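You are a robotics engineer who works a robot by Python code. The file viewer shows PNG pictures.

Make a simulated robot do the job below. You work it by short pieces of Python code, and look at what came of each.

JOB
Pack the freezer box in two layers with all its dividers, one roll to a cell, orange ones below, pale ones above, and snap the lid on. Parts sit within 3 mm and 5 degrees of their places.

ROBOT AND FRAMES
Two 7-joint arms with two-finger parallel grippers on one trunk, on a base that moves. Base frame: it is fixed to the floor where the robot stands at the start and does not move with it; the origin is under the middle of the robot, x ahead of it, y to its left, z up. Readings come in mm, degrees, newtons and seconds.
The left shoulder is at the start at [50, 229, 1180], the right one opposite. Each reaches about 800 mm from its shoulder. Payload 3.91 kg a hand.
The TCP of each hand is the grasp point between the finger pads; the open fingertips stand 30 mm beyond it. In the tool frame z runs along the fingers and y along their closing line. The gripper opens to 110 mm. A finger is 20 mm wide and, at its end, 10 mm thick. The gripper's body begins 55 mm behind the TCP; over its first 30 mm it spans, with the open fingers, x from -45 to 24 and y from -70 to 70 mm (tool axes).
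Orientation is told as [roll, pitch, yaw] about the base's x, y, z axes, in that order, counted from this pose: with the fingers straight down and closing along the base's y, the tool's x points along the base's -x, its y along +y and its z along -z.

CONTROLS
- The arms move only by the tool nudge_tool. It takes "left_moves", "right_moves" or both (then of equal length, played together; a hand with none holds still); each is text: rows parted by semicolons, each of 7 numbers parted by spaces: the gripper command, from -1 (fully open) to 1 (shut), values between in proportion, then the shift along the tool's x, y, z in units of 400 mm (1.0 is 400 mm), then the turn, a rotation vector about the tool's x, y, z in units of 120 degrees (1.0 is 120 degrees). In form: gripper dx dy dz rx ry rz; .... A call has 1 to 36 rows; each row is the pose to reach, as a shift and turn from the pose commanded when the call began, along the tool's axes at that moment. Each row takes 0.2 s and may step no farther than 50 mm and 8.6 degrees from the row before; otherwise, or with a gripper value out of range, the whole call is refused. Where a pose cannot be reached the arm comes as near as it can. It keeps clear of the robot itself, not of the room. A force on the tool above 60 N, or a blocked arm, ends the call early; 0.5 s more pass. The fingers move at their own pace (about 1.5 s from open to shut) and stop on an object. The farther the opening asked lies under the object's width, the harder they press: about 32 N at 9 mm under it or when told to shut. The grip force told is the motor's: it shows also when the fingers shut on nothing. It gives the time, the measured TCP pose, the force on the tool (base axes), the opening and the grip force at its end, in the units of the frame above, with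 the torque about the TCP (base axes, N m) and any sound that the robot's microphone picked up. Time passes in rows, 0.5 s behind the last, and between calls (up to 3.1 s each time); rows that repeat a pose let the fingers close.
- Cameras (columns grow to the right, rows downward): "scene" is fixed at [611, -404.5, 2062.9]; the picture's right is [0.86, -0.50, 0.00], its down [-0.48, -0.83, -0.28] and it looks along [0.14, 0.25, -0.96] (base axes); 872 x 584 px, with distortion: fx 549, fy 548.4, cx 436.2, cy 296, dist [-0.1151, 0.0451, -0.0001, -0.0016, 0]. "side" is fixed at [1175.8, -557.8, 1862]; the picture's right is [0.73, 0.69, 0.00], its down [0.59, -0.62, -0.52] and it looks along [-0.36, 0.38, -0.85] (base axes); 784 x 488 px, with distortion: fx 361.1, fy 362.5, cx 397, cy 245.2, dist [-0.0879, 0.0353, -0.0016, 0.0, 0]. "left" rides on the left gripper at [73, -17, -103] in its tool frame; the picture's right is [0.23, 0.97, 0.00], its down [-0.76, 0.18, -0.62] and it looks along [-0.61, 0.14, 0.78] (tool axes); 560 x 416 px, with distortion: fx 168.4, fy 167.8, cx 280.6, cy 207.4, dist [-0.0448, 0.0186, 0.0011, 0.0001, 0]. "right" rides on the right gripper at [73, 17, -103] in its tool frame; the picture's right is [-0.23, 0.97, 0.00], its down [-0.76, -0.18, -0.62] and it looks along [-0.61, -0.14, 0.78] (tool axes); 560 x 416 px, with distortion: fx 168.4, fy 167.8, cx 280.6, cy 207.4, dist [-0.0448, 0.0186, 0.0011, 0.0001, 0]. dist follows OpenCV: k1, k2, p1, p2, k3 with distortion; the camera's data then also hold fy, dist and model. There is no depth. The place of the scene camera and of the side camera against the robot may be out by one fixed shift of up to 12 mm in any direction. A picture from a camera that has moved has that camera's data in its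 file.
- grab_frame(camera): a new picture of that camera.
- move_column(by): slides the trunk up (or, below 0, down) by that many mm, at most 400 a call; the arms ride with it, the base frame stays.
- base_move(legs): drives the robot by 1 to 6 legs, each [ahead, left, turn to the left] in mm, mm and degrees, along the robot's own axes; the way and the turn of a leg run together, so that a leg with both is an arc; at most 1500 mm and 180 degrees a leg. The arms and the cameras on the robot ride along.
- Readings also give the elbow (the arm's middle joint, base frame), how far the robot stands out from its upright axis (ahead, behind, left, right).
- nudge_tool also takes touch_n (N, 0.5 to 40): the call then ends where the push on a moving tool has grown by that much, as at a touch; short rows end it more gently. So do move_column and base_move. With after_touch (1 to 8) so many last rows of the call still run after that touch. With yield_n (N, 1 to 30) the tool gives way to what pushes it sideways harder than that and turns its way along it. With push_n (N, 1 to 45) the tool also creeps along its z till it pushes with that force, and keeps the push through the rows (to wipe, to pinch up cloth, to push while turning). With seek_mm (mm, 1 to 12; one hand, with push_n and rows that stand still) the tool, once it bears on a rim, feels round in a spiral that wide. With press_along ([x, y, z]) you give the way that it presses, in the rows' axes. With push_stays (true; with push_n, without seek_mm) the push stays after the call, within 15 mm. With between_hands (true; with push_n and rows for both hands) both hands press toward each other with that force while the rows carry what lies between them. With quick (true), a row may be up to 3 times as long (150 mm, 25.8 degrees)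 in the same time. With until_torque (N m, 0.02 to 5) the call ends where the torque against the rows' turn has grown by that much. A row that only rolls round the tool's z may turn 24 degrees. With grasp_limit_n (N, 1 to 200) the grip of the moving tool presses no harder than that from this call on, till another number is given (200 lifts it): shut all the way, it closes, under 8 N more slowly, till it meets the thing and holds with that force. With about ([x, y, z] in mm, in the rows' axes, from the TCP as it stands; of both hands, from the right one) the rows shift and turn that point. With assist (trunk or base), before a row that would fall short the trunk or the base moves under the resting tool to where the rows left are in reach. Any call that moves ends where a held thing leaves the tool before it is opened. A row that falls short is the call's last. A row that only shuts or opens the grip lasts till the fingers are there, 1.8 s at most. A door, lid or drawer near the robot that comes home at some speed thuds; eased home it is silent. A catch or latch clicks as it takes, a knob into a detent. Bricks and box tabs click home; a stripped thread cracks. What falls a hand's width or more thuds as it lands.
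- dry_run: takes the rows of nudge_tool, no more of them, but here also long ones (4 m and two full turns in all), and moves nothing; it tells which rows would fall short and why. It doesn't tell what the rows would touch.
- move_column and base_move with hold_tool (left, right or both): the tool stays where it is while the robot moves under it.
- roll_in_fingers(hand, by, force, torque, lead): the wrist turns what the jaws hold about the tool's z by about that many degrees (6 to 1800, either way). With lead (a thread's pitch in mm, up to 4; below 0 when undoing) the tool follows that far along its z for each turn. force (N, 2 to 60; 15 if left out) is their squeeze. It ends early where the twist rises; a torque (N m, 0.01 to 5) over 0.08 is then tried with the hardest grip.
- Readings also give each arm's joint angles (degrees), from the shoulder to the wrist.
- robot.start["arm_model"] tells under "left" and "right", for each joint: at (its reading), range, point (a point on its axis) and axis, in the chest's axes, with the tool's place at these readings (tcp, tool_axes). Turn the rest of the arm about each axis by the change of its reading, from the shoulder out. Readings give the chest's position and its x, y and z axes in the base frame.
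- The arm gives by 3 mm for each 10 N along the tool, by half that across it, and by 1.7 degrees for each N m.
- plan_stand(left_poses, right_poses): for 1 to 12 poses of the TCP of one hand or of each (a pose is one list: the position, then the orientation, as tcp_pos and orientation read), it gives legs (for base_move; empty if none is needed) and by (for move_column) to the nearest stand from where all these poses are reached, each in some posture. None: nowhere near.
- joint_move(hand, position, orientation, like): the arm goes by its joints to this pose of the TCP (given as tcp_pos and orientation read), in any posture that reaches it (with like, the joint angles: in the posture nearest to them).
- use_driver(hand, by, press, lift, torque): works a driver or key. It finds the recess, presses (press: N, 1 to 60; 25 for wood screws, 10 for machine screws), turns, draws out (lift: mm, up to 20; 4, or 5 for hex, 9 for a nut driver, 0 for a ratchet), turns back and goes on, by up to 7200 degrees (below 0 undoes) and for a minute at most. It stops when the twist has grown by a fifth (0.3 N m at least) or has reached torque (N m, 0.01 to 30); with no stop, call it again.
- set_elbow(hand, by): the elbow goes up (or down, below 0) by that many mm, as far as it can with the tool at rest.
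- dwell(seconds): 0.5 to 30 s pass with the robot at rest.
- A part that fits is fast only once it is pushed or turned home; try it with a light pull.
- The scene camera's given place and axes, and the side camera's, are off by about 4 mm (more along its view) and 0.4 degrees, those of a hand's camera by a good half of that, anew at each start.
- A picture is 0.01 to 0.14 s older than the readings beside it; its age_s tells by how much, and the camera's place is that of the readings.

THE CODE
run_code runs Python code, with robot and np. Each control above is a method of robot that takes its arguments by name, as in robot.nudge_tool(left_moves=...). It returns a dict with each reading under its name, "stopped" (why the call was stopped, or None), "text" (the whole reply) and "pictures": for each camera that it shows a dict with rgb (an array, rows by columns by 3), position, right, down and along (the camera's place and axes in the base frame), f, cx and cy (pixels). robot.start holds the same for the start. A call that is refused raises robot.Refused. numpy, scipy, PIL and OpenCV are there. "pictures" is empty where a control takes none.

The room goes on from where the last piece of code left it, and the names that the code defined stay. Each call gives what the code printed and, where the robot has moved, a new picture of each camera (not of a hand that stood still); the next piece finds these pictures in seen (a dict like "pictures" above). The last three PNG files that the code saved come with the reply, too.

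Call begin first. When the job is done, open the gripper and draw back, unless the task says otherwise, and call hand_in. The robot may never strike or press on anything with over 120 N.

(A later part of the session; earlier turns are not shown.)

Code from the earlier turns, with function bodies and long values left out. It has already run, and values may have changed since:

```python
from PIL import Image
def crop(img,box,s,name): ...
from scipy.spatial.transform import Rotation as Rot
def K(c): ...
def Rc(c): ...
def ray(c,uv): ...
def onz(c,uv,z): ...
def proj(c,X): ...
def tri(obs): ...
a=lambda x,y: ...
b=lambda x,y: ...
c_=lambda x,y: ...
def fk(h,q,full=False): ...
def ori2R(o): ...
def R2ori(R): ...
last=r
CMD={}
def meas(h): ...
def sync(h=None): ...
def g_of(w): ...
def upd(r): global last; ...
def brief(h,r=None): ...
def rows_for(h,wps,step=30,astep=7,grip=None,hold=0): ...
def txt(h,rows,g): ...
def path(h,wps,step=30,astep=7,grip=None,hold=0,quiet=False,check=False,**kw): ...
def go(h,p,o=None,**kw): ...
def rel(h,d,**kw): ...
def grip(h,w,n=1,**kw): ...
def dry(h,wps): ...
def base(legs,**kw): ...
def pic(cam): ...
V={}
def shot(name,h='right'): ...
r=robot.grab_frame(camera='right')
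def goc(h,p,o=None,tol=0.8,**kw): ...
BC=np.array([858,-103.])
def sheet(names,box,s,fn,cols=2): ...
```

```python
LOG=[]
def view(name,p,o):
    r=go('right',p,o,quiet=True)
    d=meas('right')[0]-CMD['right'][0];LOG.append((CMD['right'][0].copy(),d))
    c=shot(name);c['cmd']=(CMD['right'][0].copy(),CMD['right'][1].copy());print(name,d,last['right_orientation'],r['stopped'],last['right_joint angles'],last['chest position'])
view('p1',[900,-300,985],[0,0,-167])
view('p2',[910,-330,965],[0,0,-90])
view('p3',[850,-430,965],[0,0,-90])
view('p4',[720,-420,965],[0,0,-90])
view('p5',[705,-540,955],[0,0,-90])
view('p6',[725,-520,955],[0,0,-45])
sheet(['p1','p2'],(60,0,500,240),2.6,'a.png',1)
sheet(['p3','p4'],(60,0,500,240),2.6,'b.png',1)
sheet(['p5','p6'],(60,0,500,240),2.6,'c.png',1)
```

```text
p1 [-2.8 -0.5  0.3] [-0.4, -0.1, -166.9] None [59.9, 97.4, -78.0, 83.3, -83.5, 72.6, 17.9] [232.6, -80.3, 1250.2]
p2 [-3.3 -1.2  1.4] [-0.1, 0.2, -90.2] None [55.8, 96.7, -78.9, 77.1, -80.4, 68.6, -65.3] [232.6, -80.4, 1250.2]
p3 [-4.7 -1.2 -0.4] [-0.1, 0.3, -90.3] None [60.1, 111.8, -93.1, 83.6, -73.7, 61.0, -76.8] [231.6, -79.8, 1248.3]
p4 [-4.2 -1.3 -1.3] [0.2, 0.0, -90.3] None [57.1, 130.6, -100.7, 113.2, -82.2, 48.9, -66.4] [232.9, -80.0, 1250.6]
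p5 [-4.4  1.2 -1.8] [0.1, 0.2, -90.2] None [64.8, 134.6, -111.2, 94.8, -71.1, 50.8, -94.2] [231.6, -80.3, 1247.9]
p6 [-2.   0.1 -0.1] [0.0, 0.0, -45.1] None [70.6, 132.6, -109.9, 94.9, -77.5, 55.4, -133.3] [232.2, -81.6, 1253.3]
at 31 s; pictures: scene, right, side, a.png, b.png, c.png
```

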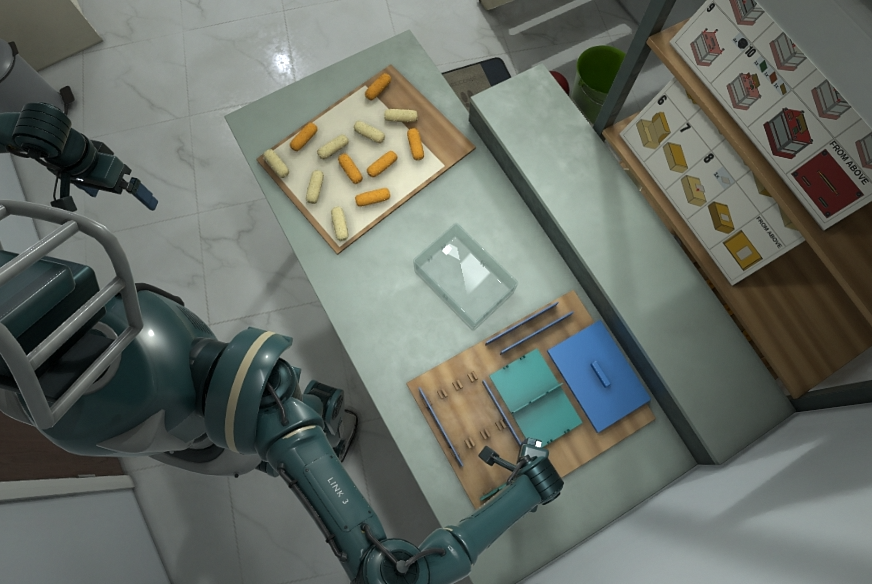

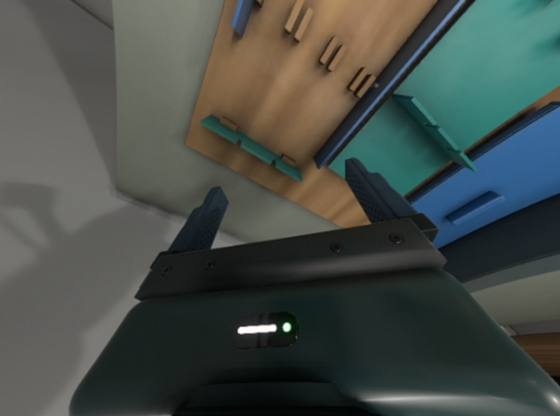

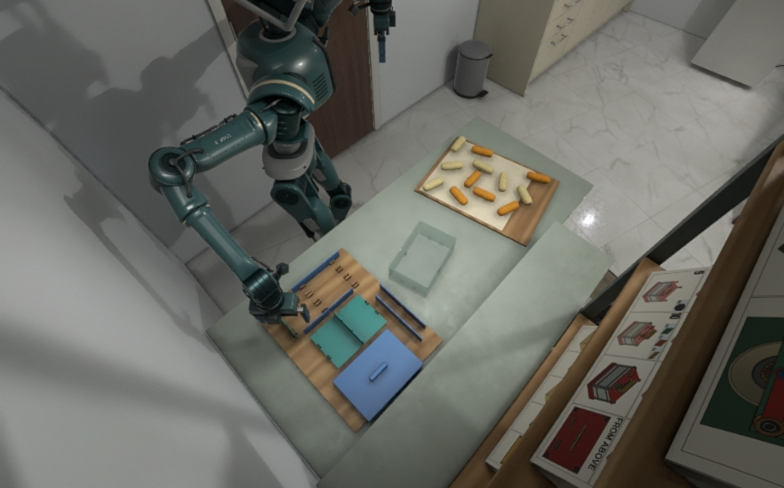

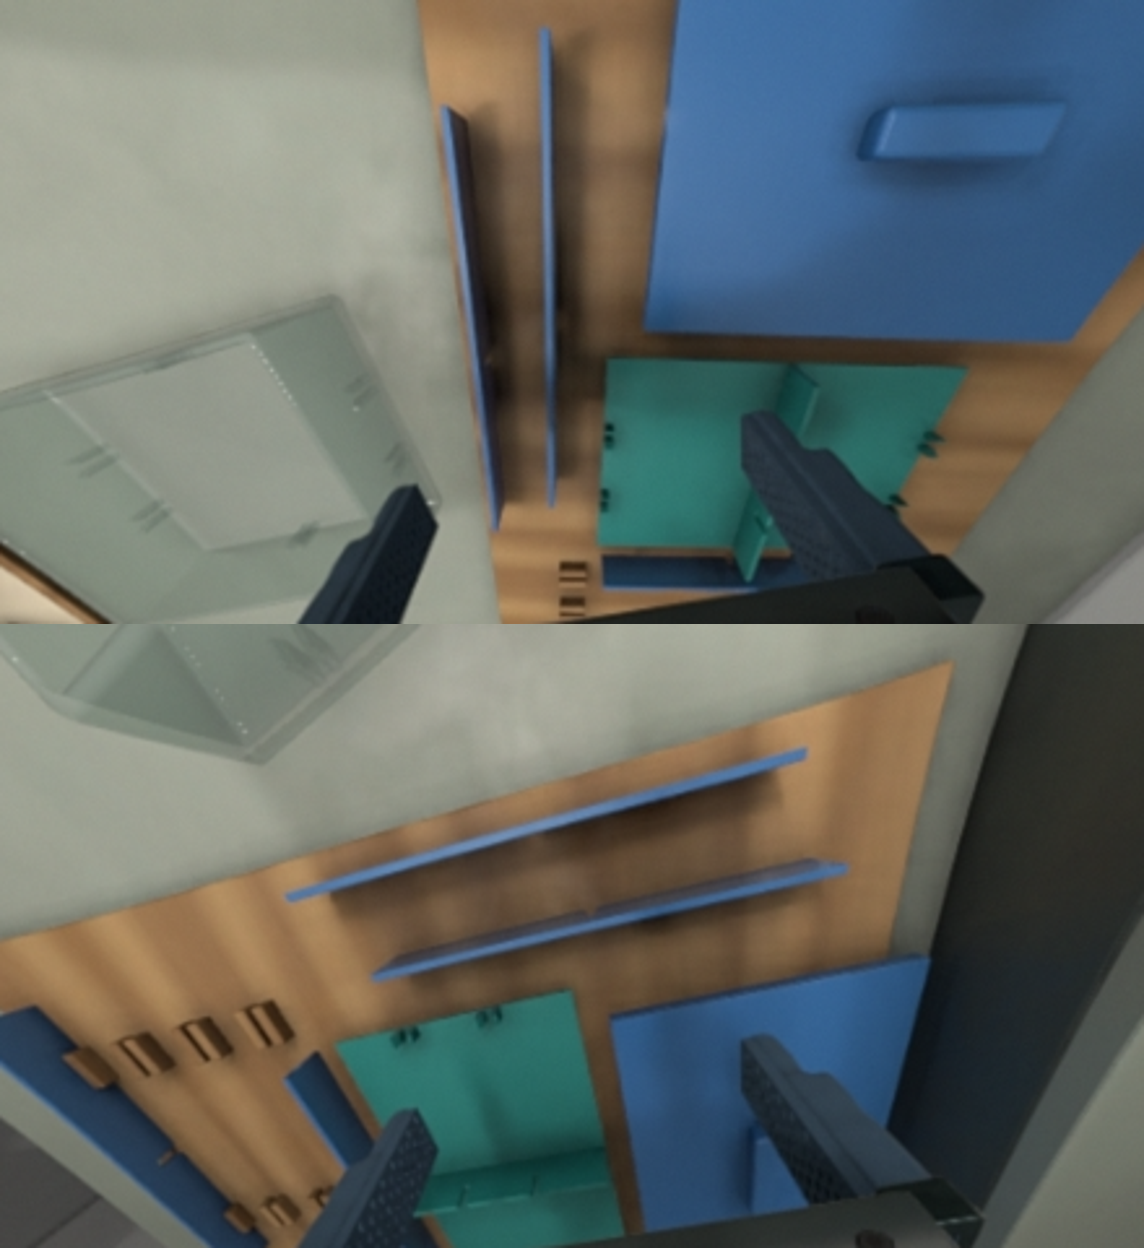

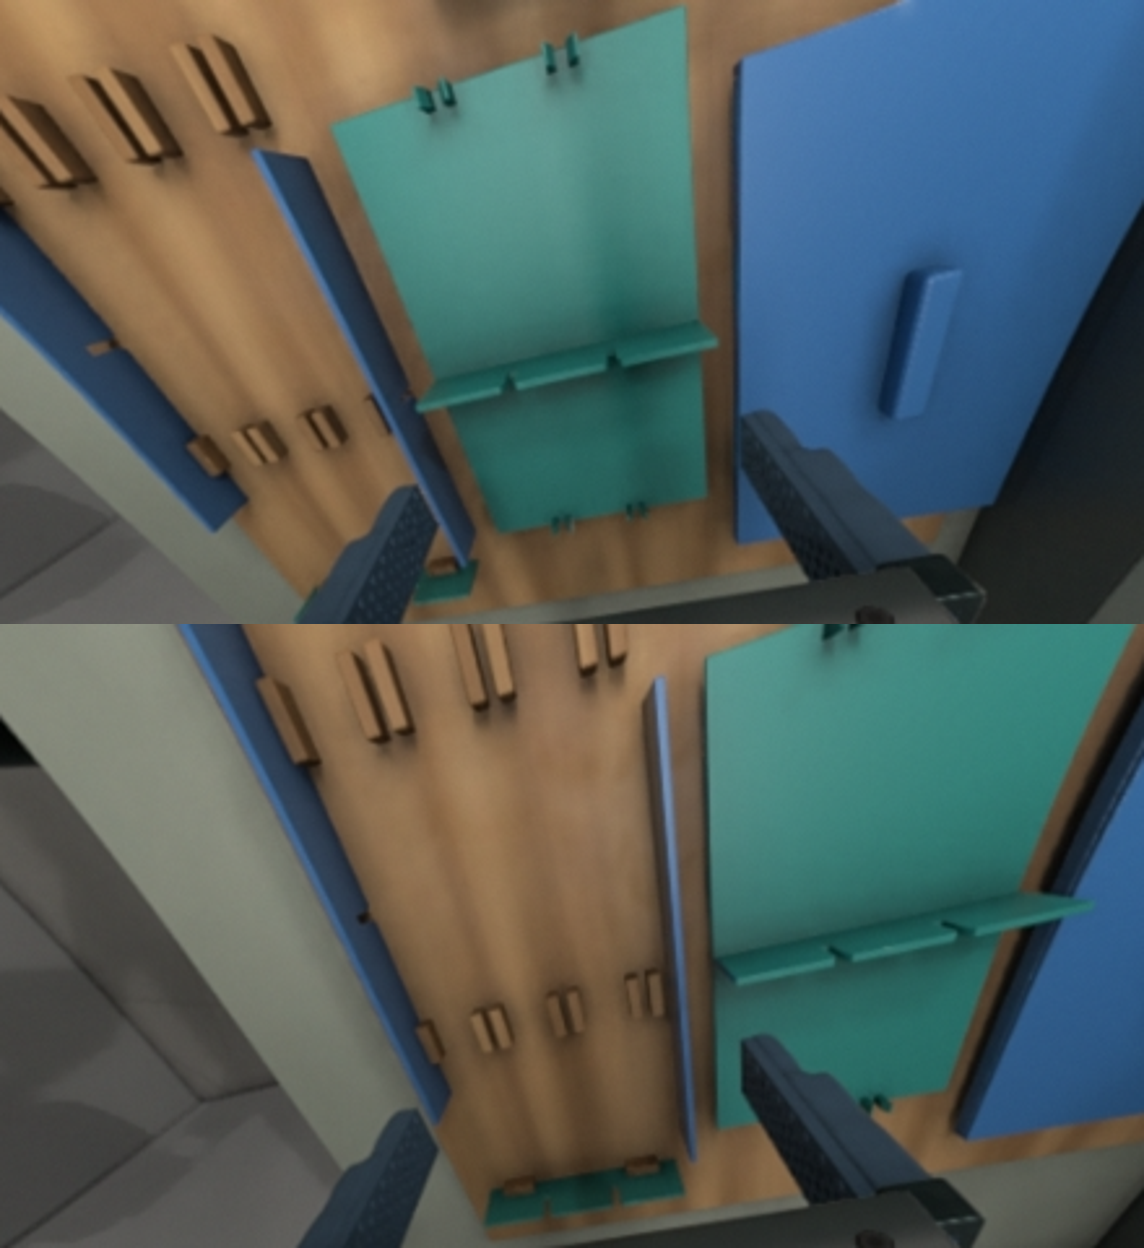

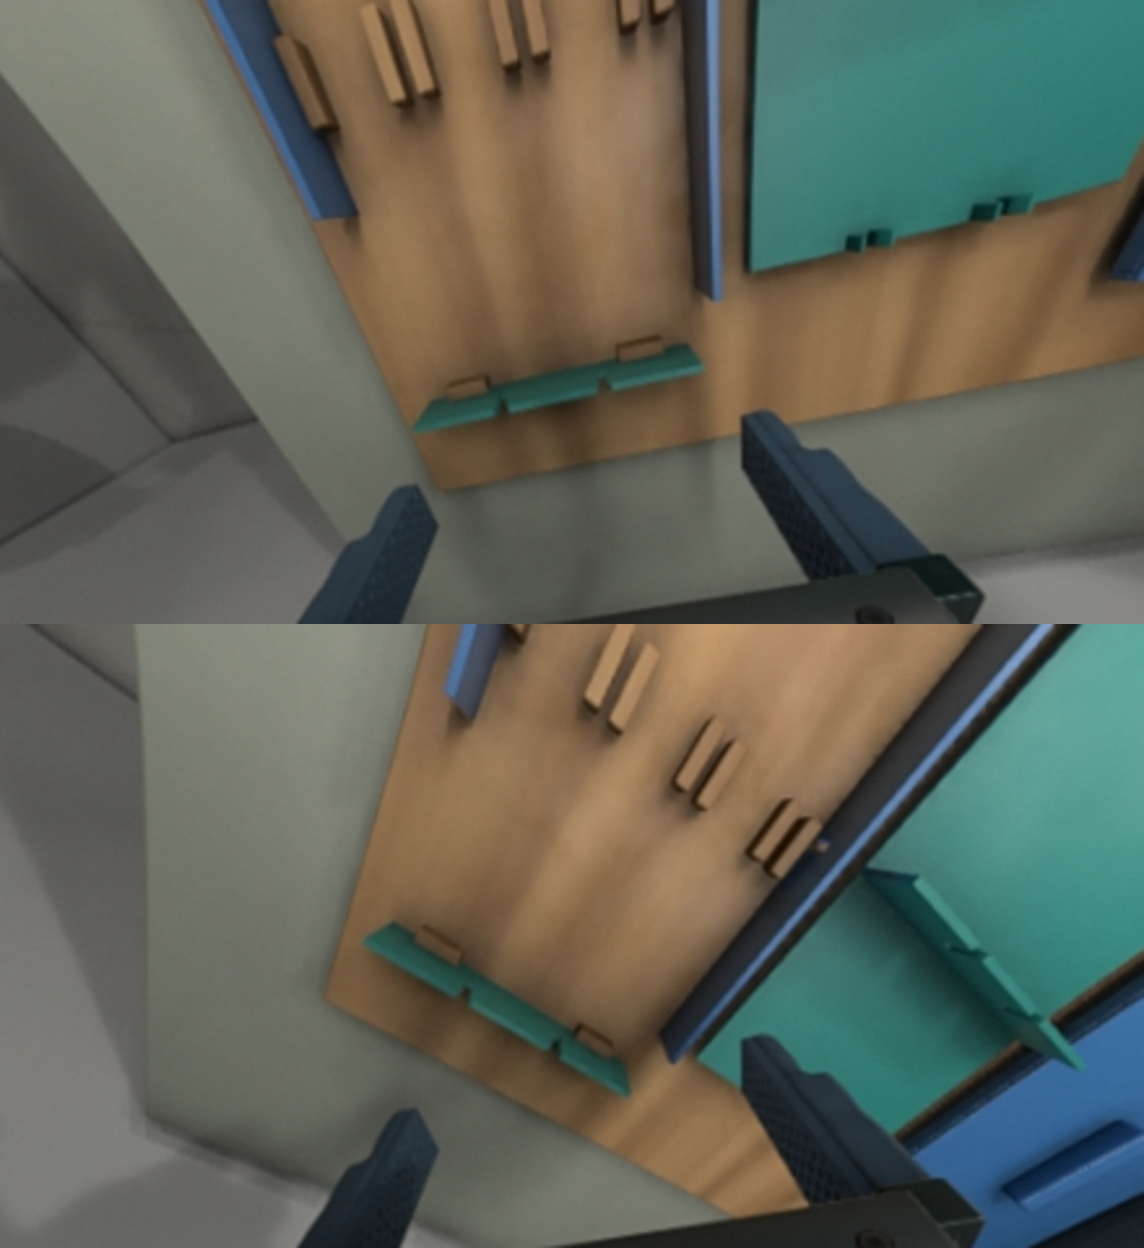

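```python
np.set_printoptions(precision=2,suppress=True,linewidth=170)
for n,c in V.items():
    if 'tcp' not in c: continue
    p,R=c['tcp']
    s=''
    if 'cmd' in c:
        pc,Rcm=c['cmd']; s=(c['position']-(pc+Rcm@np.array([73,17,-103.])))
    print(n,R.T@(c['position']-p),Rot.from_matrix(R.T@Rc(c).T).as_rotvec(degrees=True),s,c['age_s'])
for i in range(3):
    r=robot.dwell(seconds=1);print(r['right_tcp_pos'],r['right_orientation'],r['right_elbow'],r['time'])
print(CMD['right'][0])
```

```text
box13 [  74.08   15.9  -101.53] [-27.45 -34.57  98.68]  0.02
box-32 [  71.67   15.66 -104.48] [-27.38 -34.38  98.61]  0.025
box-77 [  71.53   16.97 -103.65] [-27.32 -34.47  98.74]  0.046
box-122 [  70.32   16.81 -102.13] [-27.48 -34.58  98.68]  0.035
box-167 [  71.8    20.04 -102.18] [-27.58 -34.48  98.73]  0.023
p1 [  71.75   19.3  -103.36] [-27.41 -34.63  98.78] [-3.15 -3.56  0.4 ] 0.045
p2 [  73.03   17.97 -103.78] [-27.31 -34.61  98.73] [-1.9 -1.6  2.4] 0.018
p3 [  72.54   17.24 -103.65] [-27.41 -34.5   98.82] [-3.9 -2.3  0.6] 0.022
p4 [  71.68   16.19 -103.64] [-27.3  -34.6   98.77] [-5.  -2.7 -0.6] 0.025
p5 [  70.32   17.13 -102.33] [-27.25 -34.59  98.84] [-4.2 -1.9 -2.2] 0.029
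p6 [  73.85   14.44 -103.2 ] [-27.32 -34.36  98.72] [-4.3  -1.04  0.1 ] 0.034
[722.7, -520.0, 954.9] [0.0, 0.1, -45.2] [473.1, -506.9, 1310.4] 32.4
[722.7, -520.0, 954.9] [0.0, 0.1, -45.2] [473.1, -506.9, 1310.4] 33.4
[722.8, -519.9, 954.9] [0.0, 0.1, -45.2] [473.1, -506.9, 1310.4] 34.4
[ 725. -520.  955.]
at 34 s; pictures: scene, side
```

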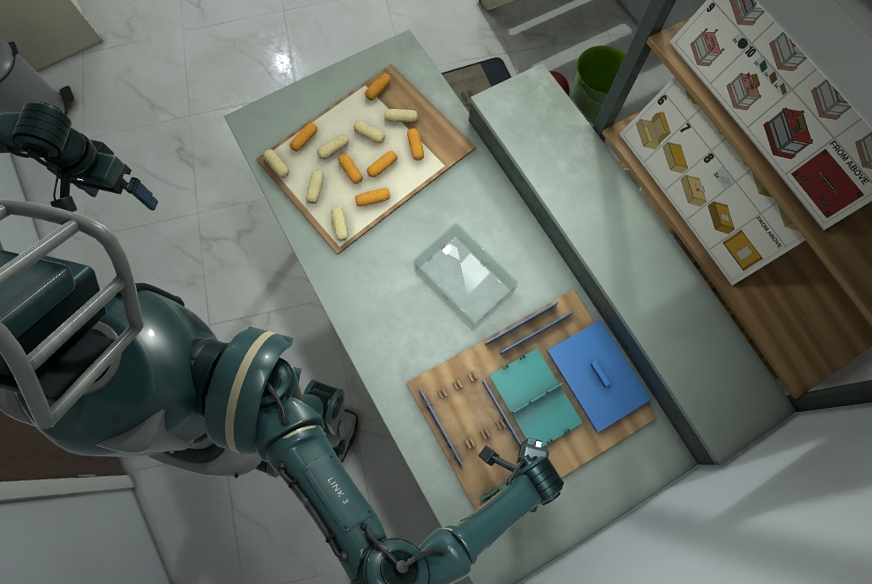

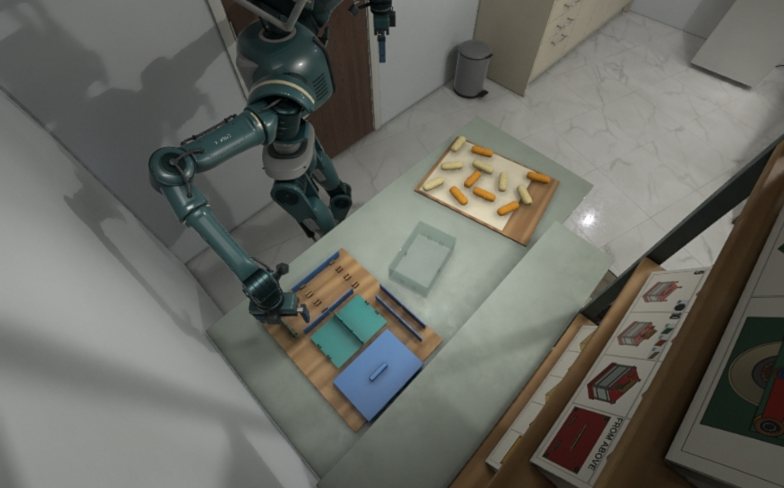

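```python
for yaw in [13,-32,-77,-122,-167]:
    d=np.array([np.cos(np.radians(yaw)),np.sin(np.radians(yaw))])
    V['box%d'%yaw]['cmd']=(np.array([*(BC+d*30),985.]),ori2R([0,0,yaw]))
view('p7',[740,-490,960],[0,0,-20])
view('p8',[700,-500,960],[0,0,-135])
view('p9',[690,-480,960],[0,0,-180])
view('p10',[830,-420,975],[0,0,-180])
view('p11',[860,-380,975],[0,0,-240])
view('p12',[900,-270,985],[0,0,-255])
view('p13',[930,-420,985],[0,0,-135])
view('p14',[900,-400,985],[0,0,-30])
view('p15',[920,-280,985],[0,0,-10])
view('p16',[800,-300,1000],[0,0,-45])
view('p17',[850,-80,1000],[0,0,-257])
view('p18',[850,-110,1020],[0,0,-210])
sheet(['p7','p8','p9','p10','p11','p12'],(0,0,560,260),1.5,'a.png',2)
sheet(['p13','p14','p15','p16','p17','p18'],(0,0,560,260),1.5,'b.png',2)
```

```text
p7 [-3.3  0.6  0.6] [-0.1, 0.1, -20.1] None [69.5, 130.7, -106.6, 98.5, -79.8, 56.8, -151.6] [232.3, -81.5, 1252.9]
p8 [-1.6  0.7  0.4] [0.1, 0.1, -135.3] None [58.4, 134.9, -108.0, 103.5, -72.8, 46.7, -41.0] [232.6, -81.6, 1248.5]
p9 [-3.  -0.3  0.4] [0.1, -0.2, 179.6] None [48.8, 134.1, -106.2, 108.7, -69.7, 39.1, 6.5] [232.7, -81.6, 1248.4]
p10 [-1.9  0.3  0.3] [0.2, 0.0, 179.8] None [45.2, 115.3, -85.1, 90.4, -68.8, 54.9, 15.0] [231.5, -80.7, 1251.4]
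p11 [-2.3 -0.2  0.4] [0.1, -0.1, 119.5] None [36.8, 109.8, -73.9, 87.2, -69.1, 57.3, 79.7] [232.8, -81.9, 1248.5]
p12 [-2.6 -0.7  0.3] [-0.1, 0.1, 104.5] None [35.2, 95.6, -54.2, 85.0, -83.6, 71.7, 111.1] [232.6, -82.0, 1248.6]
p13 [-4.7 -1.1  1.3] [-0.3, 0.3, -135.1] None [36.7, 99.1, -66.1, 61.0, -68.1, 69.0, -39.8] [232.5, -80.8, 1247.9]
p14 [-3.3 -0.6 -0.6] [0.0, -0.1, -30.2] None [44.5, 104.0, -75.3, 74.5, -70.8, 64.6, -136.6] [232.2, -81.2, 1252.7]
p15 [-3.1 -1.2 -0.6] [-0.1, 0.0, -10.0] None [46.2, 92.2, -62.8, 78.3, -85.2, 74.1, -138.6] [232.1, -81.3, 1252.7]
p16 [-3.9 -0.1 -0.9] [0.2, 0.0, -45.2] None [45.1, 114.7, -73.2, 110.4, -81.1, 60.7, -93.0] [233.3, -81.4, 1249.1]
!! short by [-20.4 -72.9  -0.3]
p17 [0. 0. 0.] [-0.1, 0.1, 54.2] None [46.0, 88.4, -56.0, 104.3, -93.7, 80.7, -172.7] [233.0, -81.6, 1249.1]
!! short by [-20.5 -42.9 -20.3]
p18 [0. 0. 0.] [0.0, 0.1, 54.0] None [46.0, 88.4, -56.0, 104.3, -93.6, 80.7, -172.6] [233.0, -81.5, 1249.1]
at 61 s; pictures: scene, right, side, a.png, b.png
```

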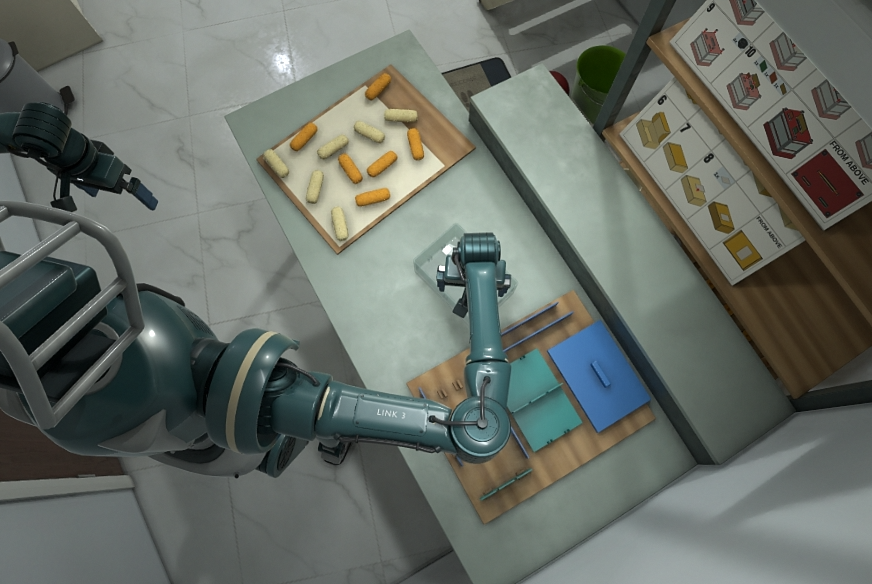

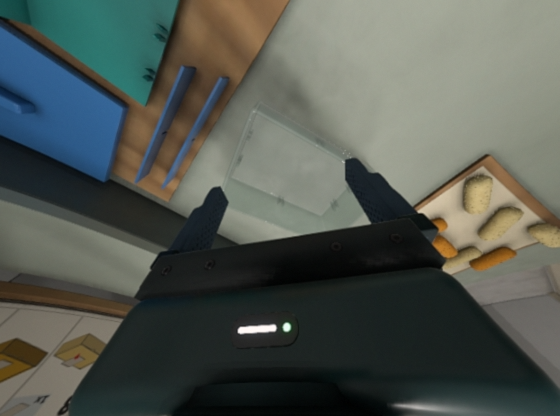

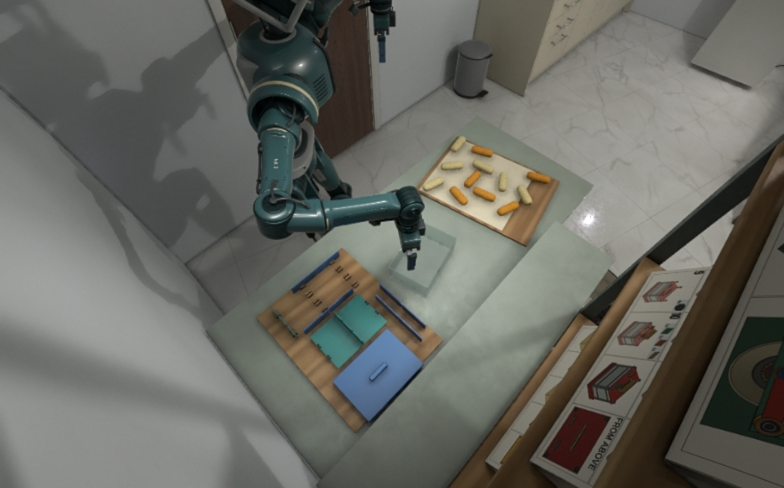

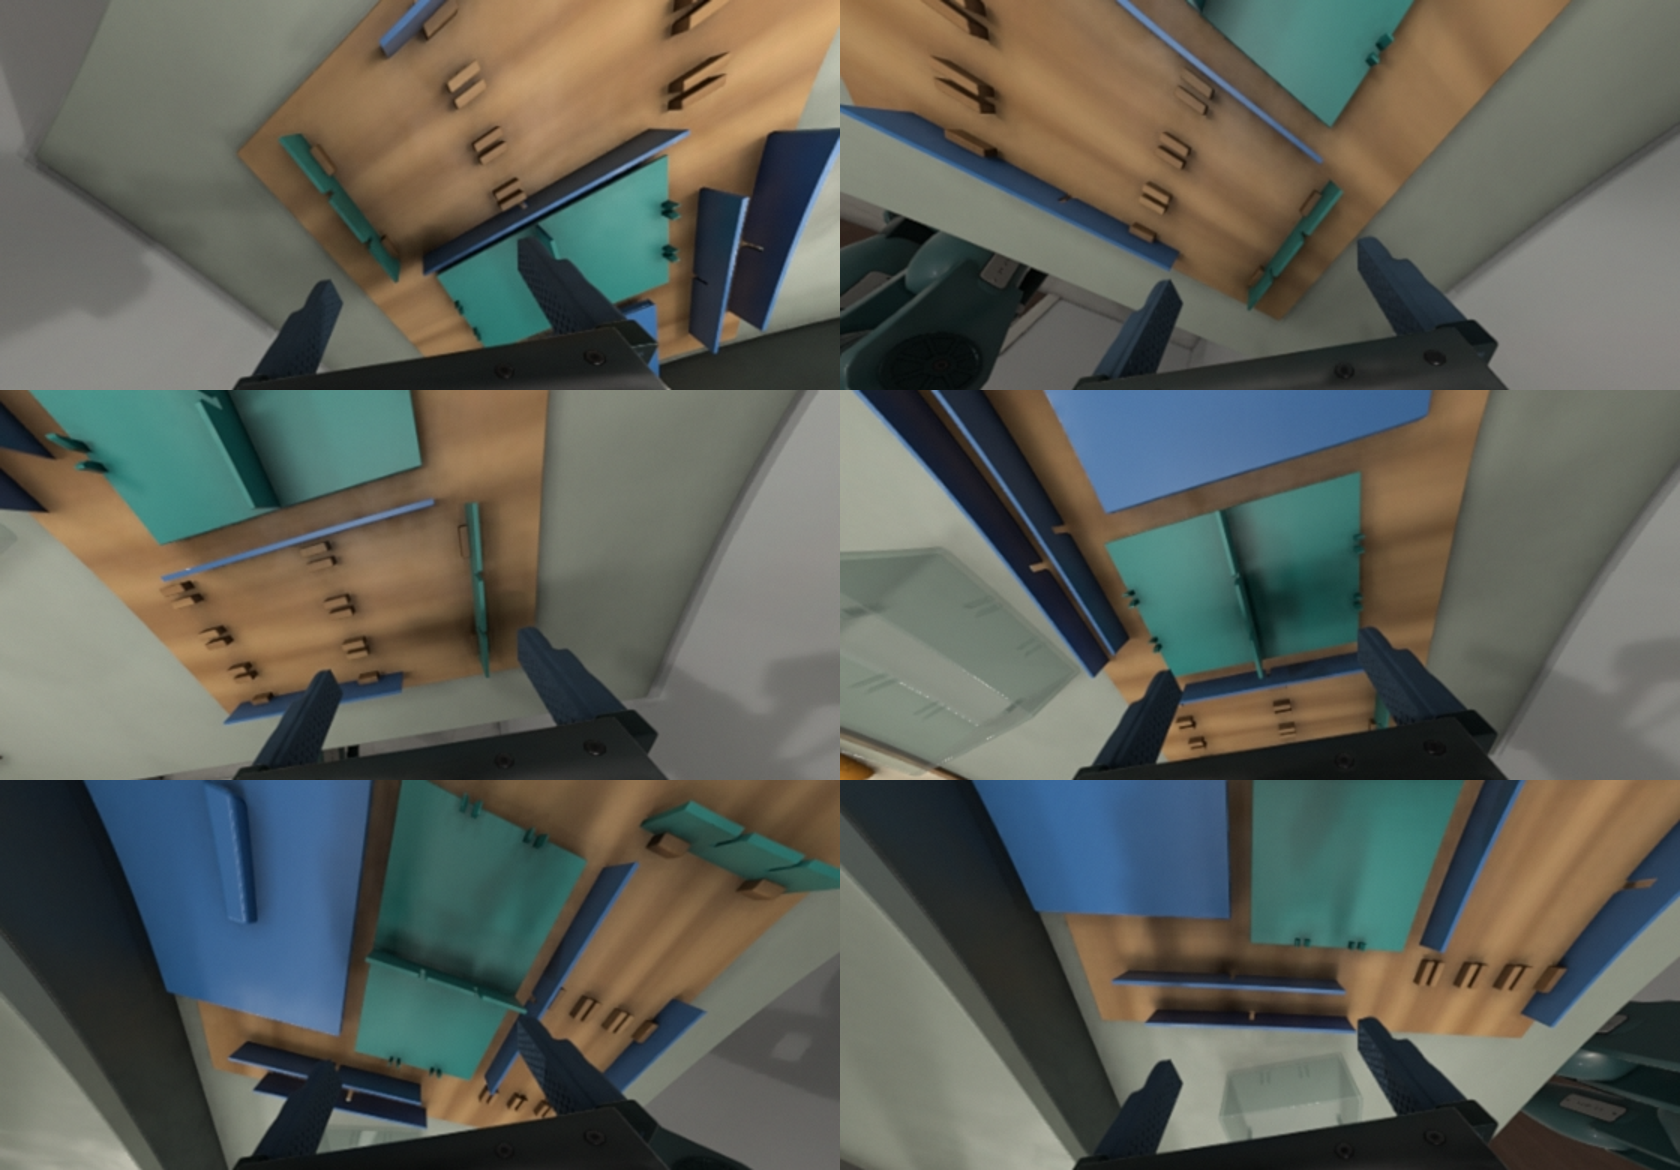

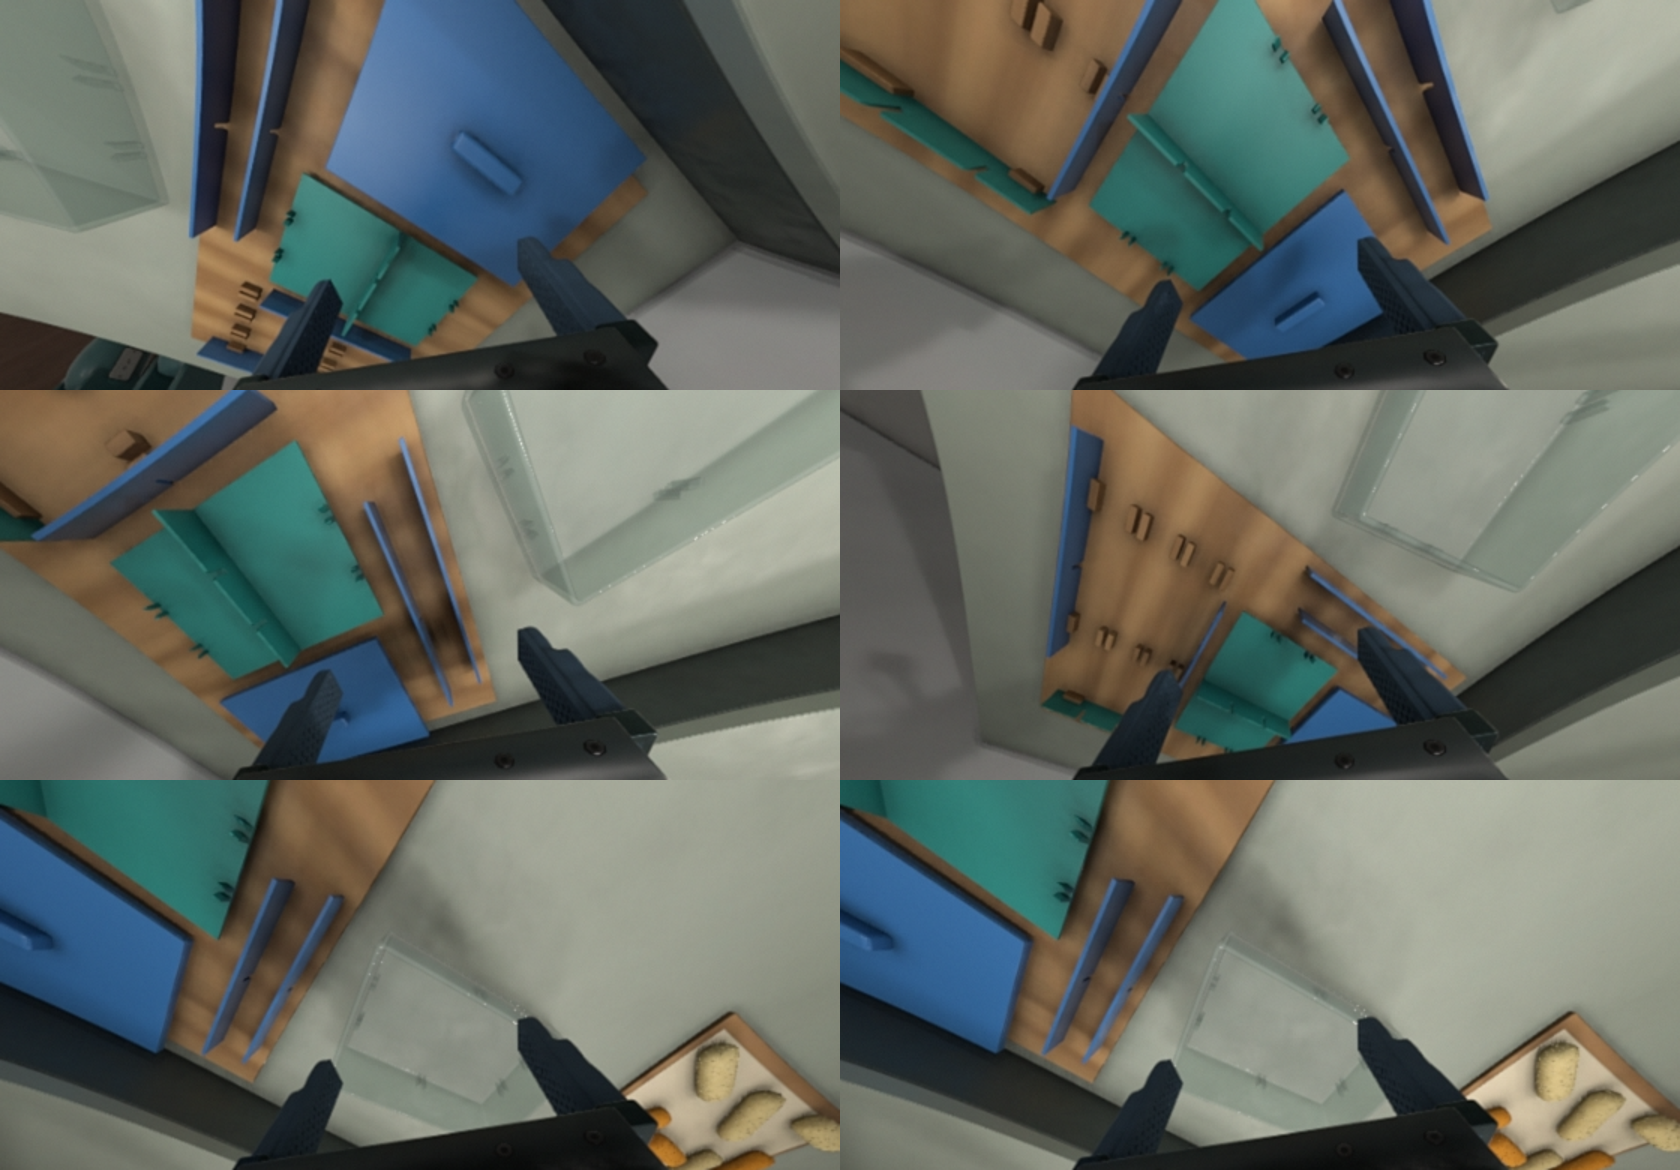

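```python
print(last['text'])
YAW={'right':54.,'left':45.}
def mv(p,yaw=None,rp=(0,0),h='right',**kw):
    y0=YAW[h]; yaw=y0 if yaw is None else yaw
    n=max(1,int(np.ceil(abs(yaw-y0)/90.)))
    p0=CMD[h][0];p=np.array(p,float)
    wps=[(p0+(p-p0)*i/n,[rp[0],rp[1],y0+(yaw-y0)*i/n]) for i in range(1,n+1)]
    r=path(h,wps,**kw)
    ym=R2ori(CMD[h][1])[2]; YAW[h]=yaw+((ym-yaw+180)%360-180)
    if not r['stopped']: HIST.append((CMD[h][0].copy(),CMD[h][1].copy(),*meas(h),np.linalg.norm(r[h+'_force'])))
    return r
HIST=[]
mv([830,-150,1005],45)
```

```text
taken
right p [830.4, -150.0, 1005.2] o [0.0, -0.3, 45.1] F [0.2, -0.4, 0.1] T [0.01, 0.01, -0.01] w 110.0 g 0.0 | stop: None ["right joints allow a turn about the tool's z of: [330.0, 0.0]", 'stops so far: 1']
at 62 s; pictures: scene, right, side
```

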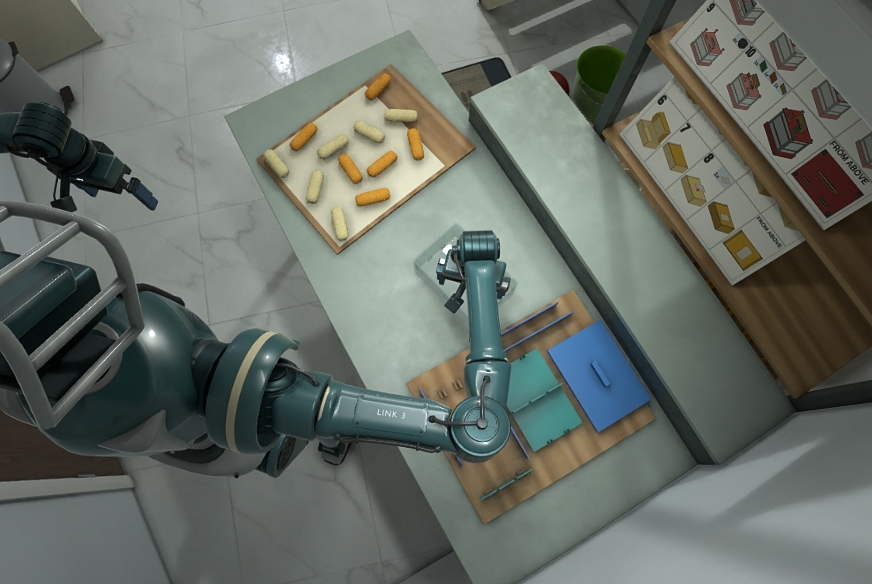

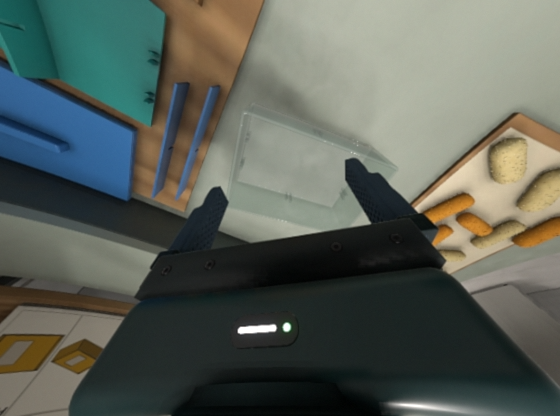

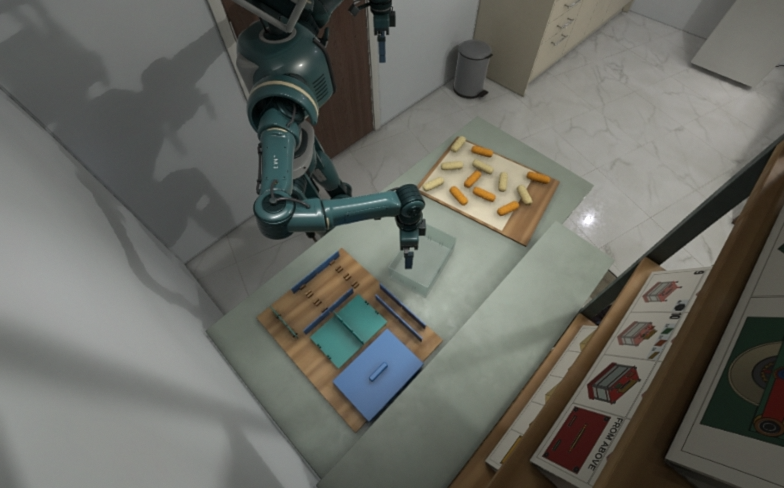

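```python
for n in V:
    V[n]['seg']=0
del V['p17'],V['p18'],V['box1']
SEG=1
def view(name,p,yaw,rp=(0,0)):
    r=mv(p,yaw,rp,quiet=True)
    d=meas('right')[0]-CMD['right'][0]
    c=pic('right');c=dict(c);c['tcp']=meas('right');c['cmd']=(CMD['right'][0].copy(),CMD['right'][1].copy());c['seg']=SEG;c['w']=last['right_width'];V[name]=c
    print(name,d,last['right_orientation'],r['stopped'],last['right_joint angles'][6])
    return c
for i,yaw in enumerate([13,-32,-77,-122,-167,-212,-257]):
    d=np.array([np.cos(np.radians(yaw)),np.sin(np.radians(yaw))])
    view('q%d'%i,[*(np.array([850,-103])+d*(5 if i%2==0 else 15)),985 if i%2 else 975],yaw)
sheet(['q0','q1','q2','q3','q4','q5','q6'],(80,0,500,240),1.9,'a.png',2)
```

```text
q0 [0.23 1.58 0.5 ] [-0.2, -0.1, 13.3] None -131.1
q1 [-0.72  2.65 -0.2 ] [0.3, -0.3, -32.1] None -87.6
q2 [-1.92  1.57  1.4 ] [0.6, -0.1, -76.8] None -40.8
q3 [0.75 0.82 0.6 ] [0.3, 0.4, -121.8] None 5.1
q4 [-0.43 -0.18 -0.5 ] [0.2, 0.1, -166.8] None 50.5
q5 [1.02 0.85 0.8 ] [-0.2, 0.2, 148.1] None 97.6
q6 [-0.48 -0.17  0.8 ] [-0.4, 0.1, 103.2] None 140.0
at 74 s; pictures: scene, right, side, a.png
```

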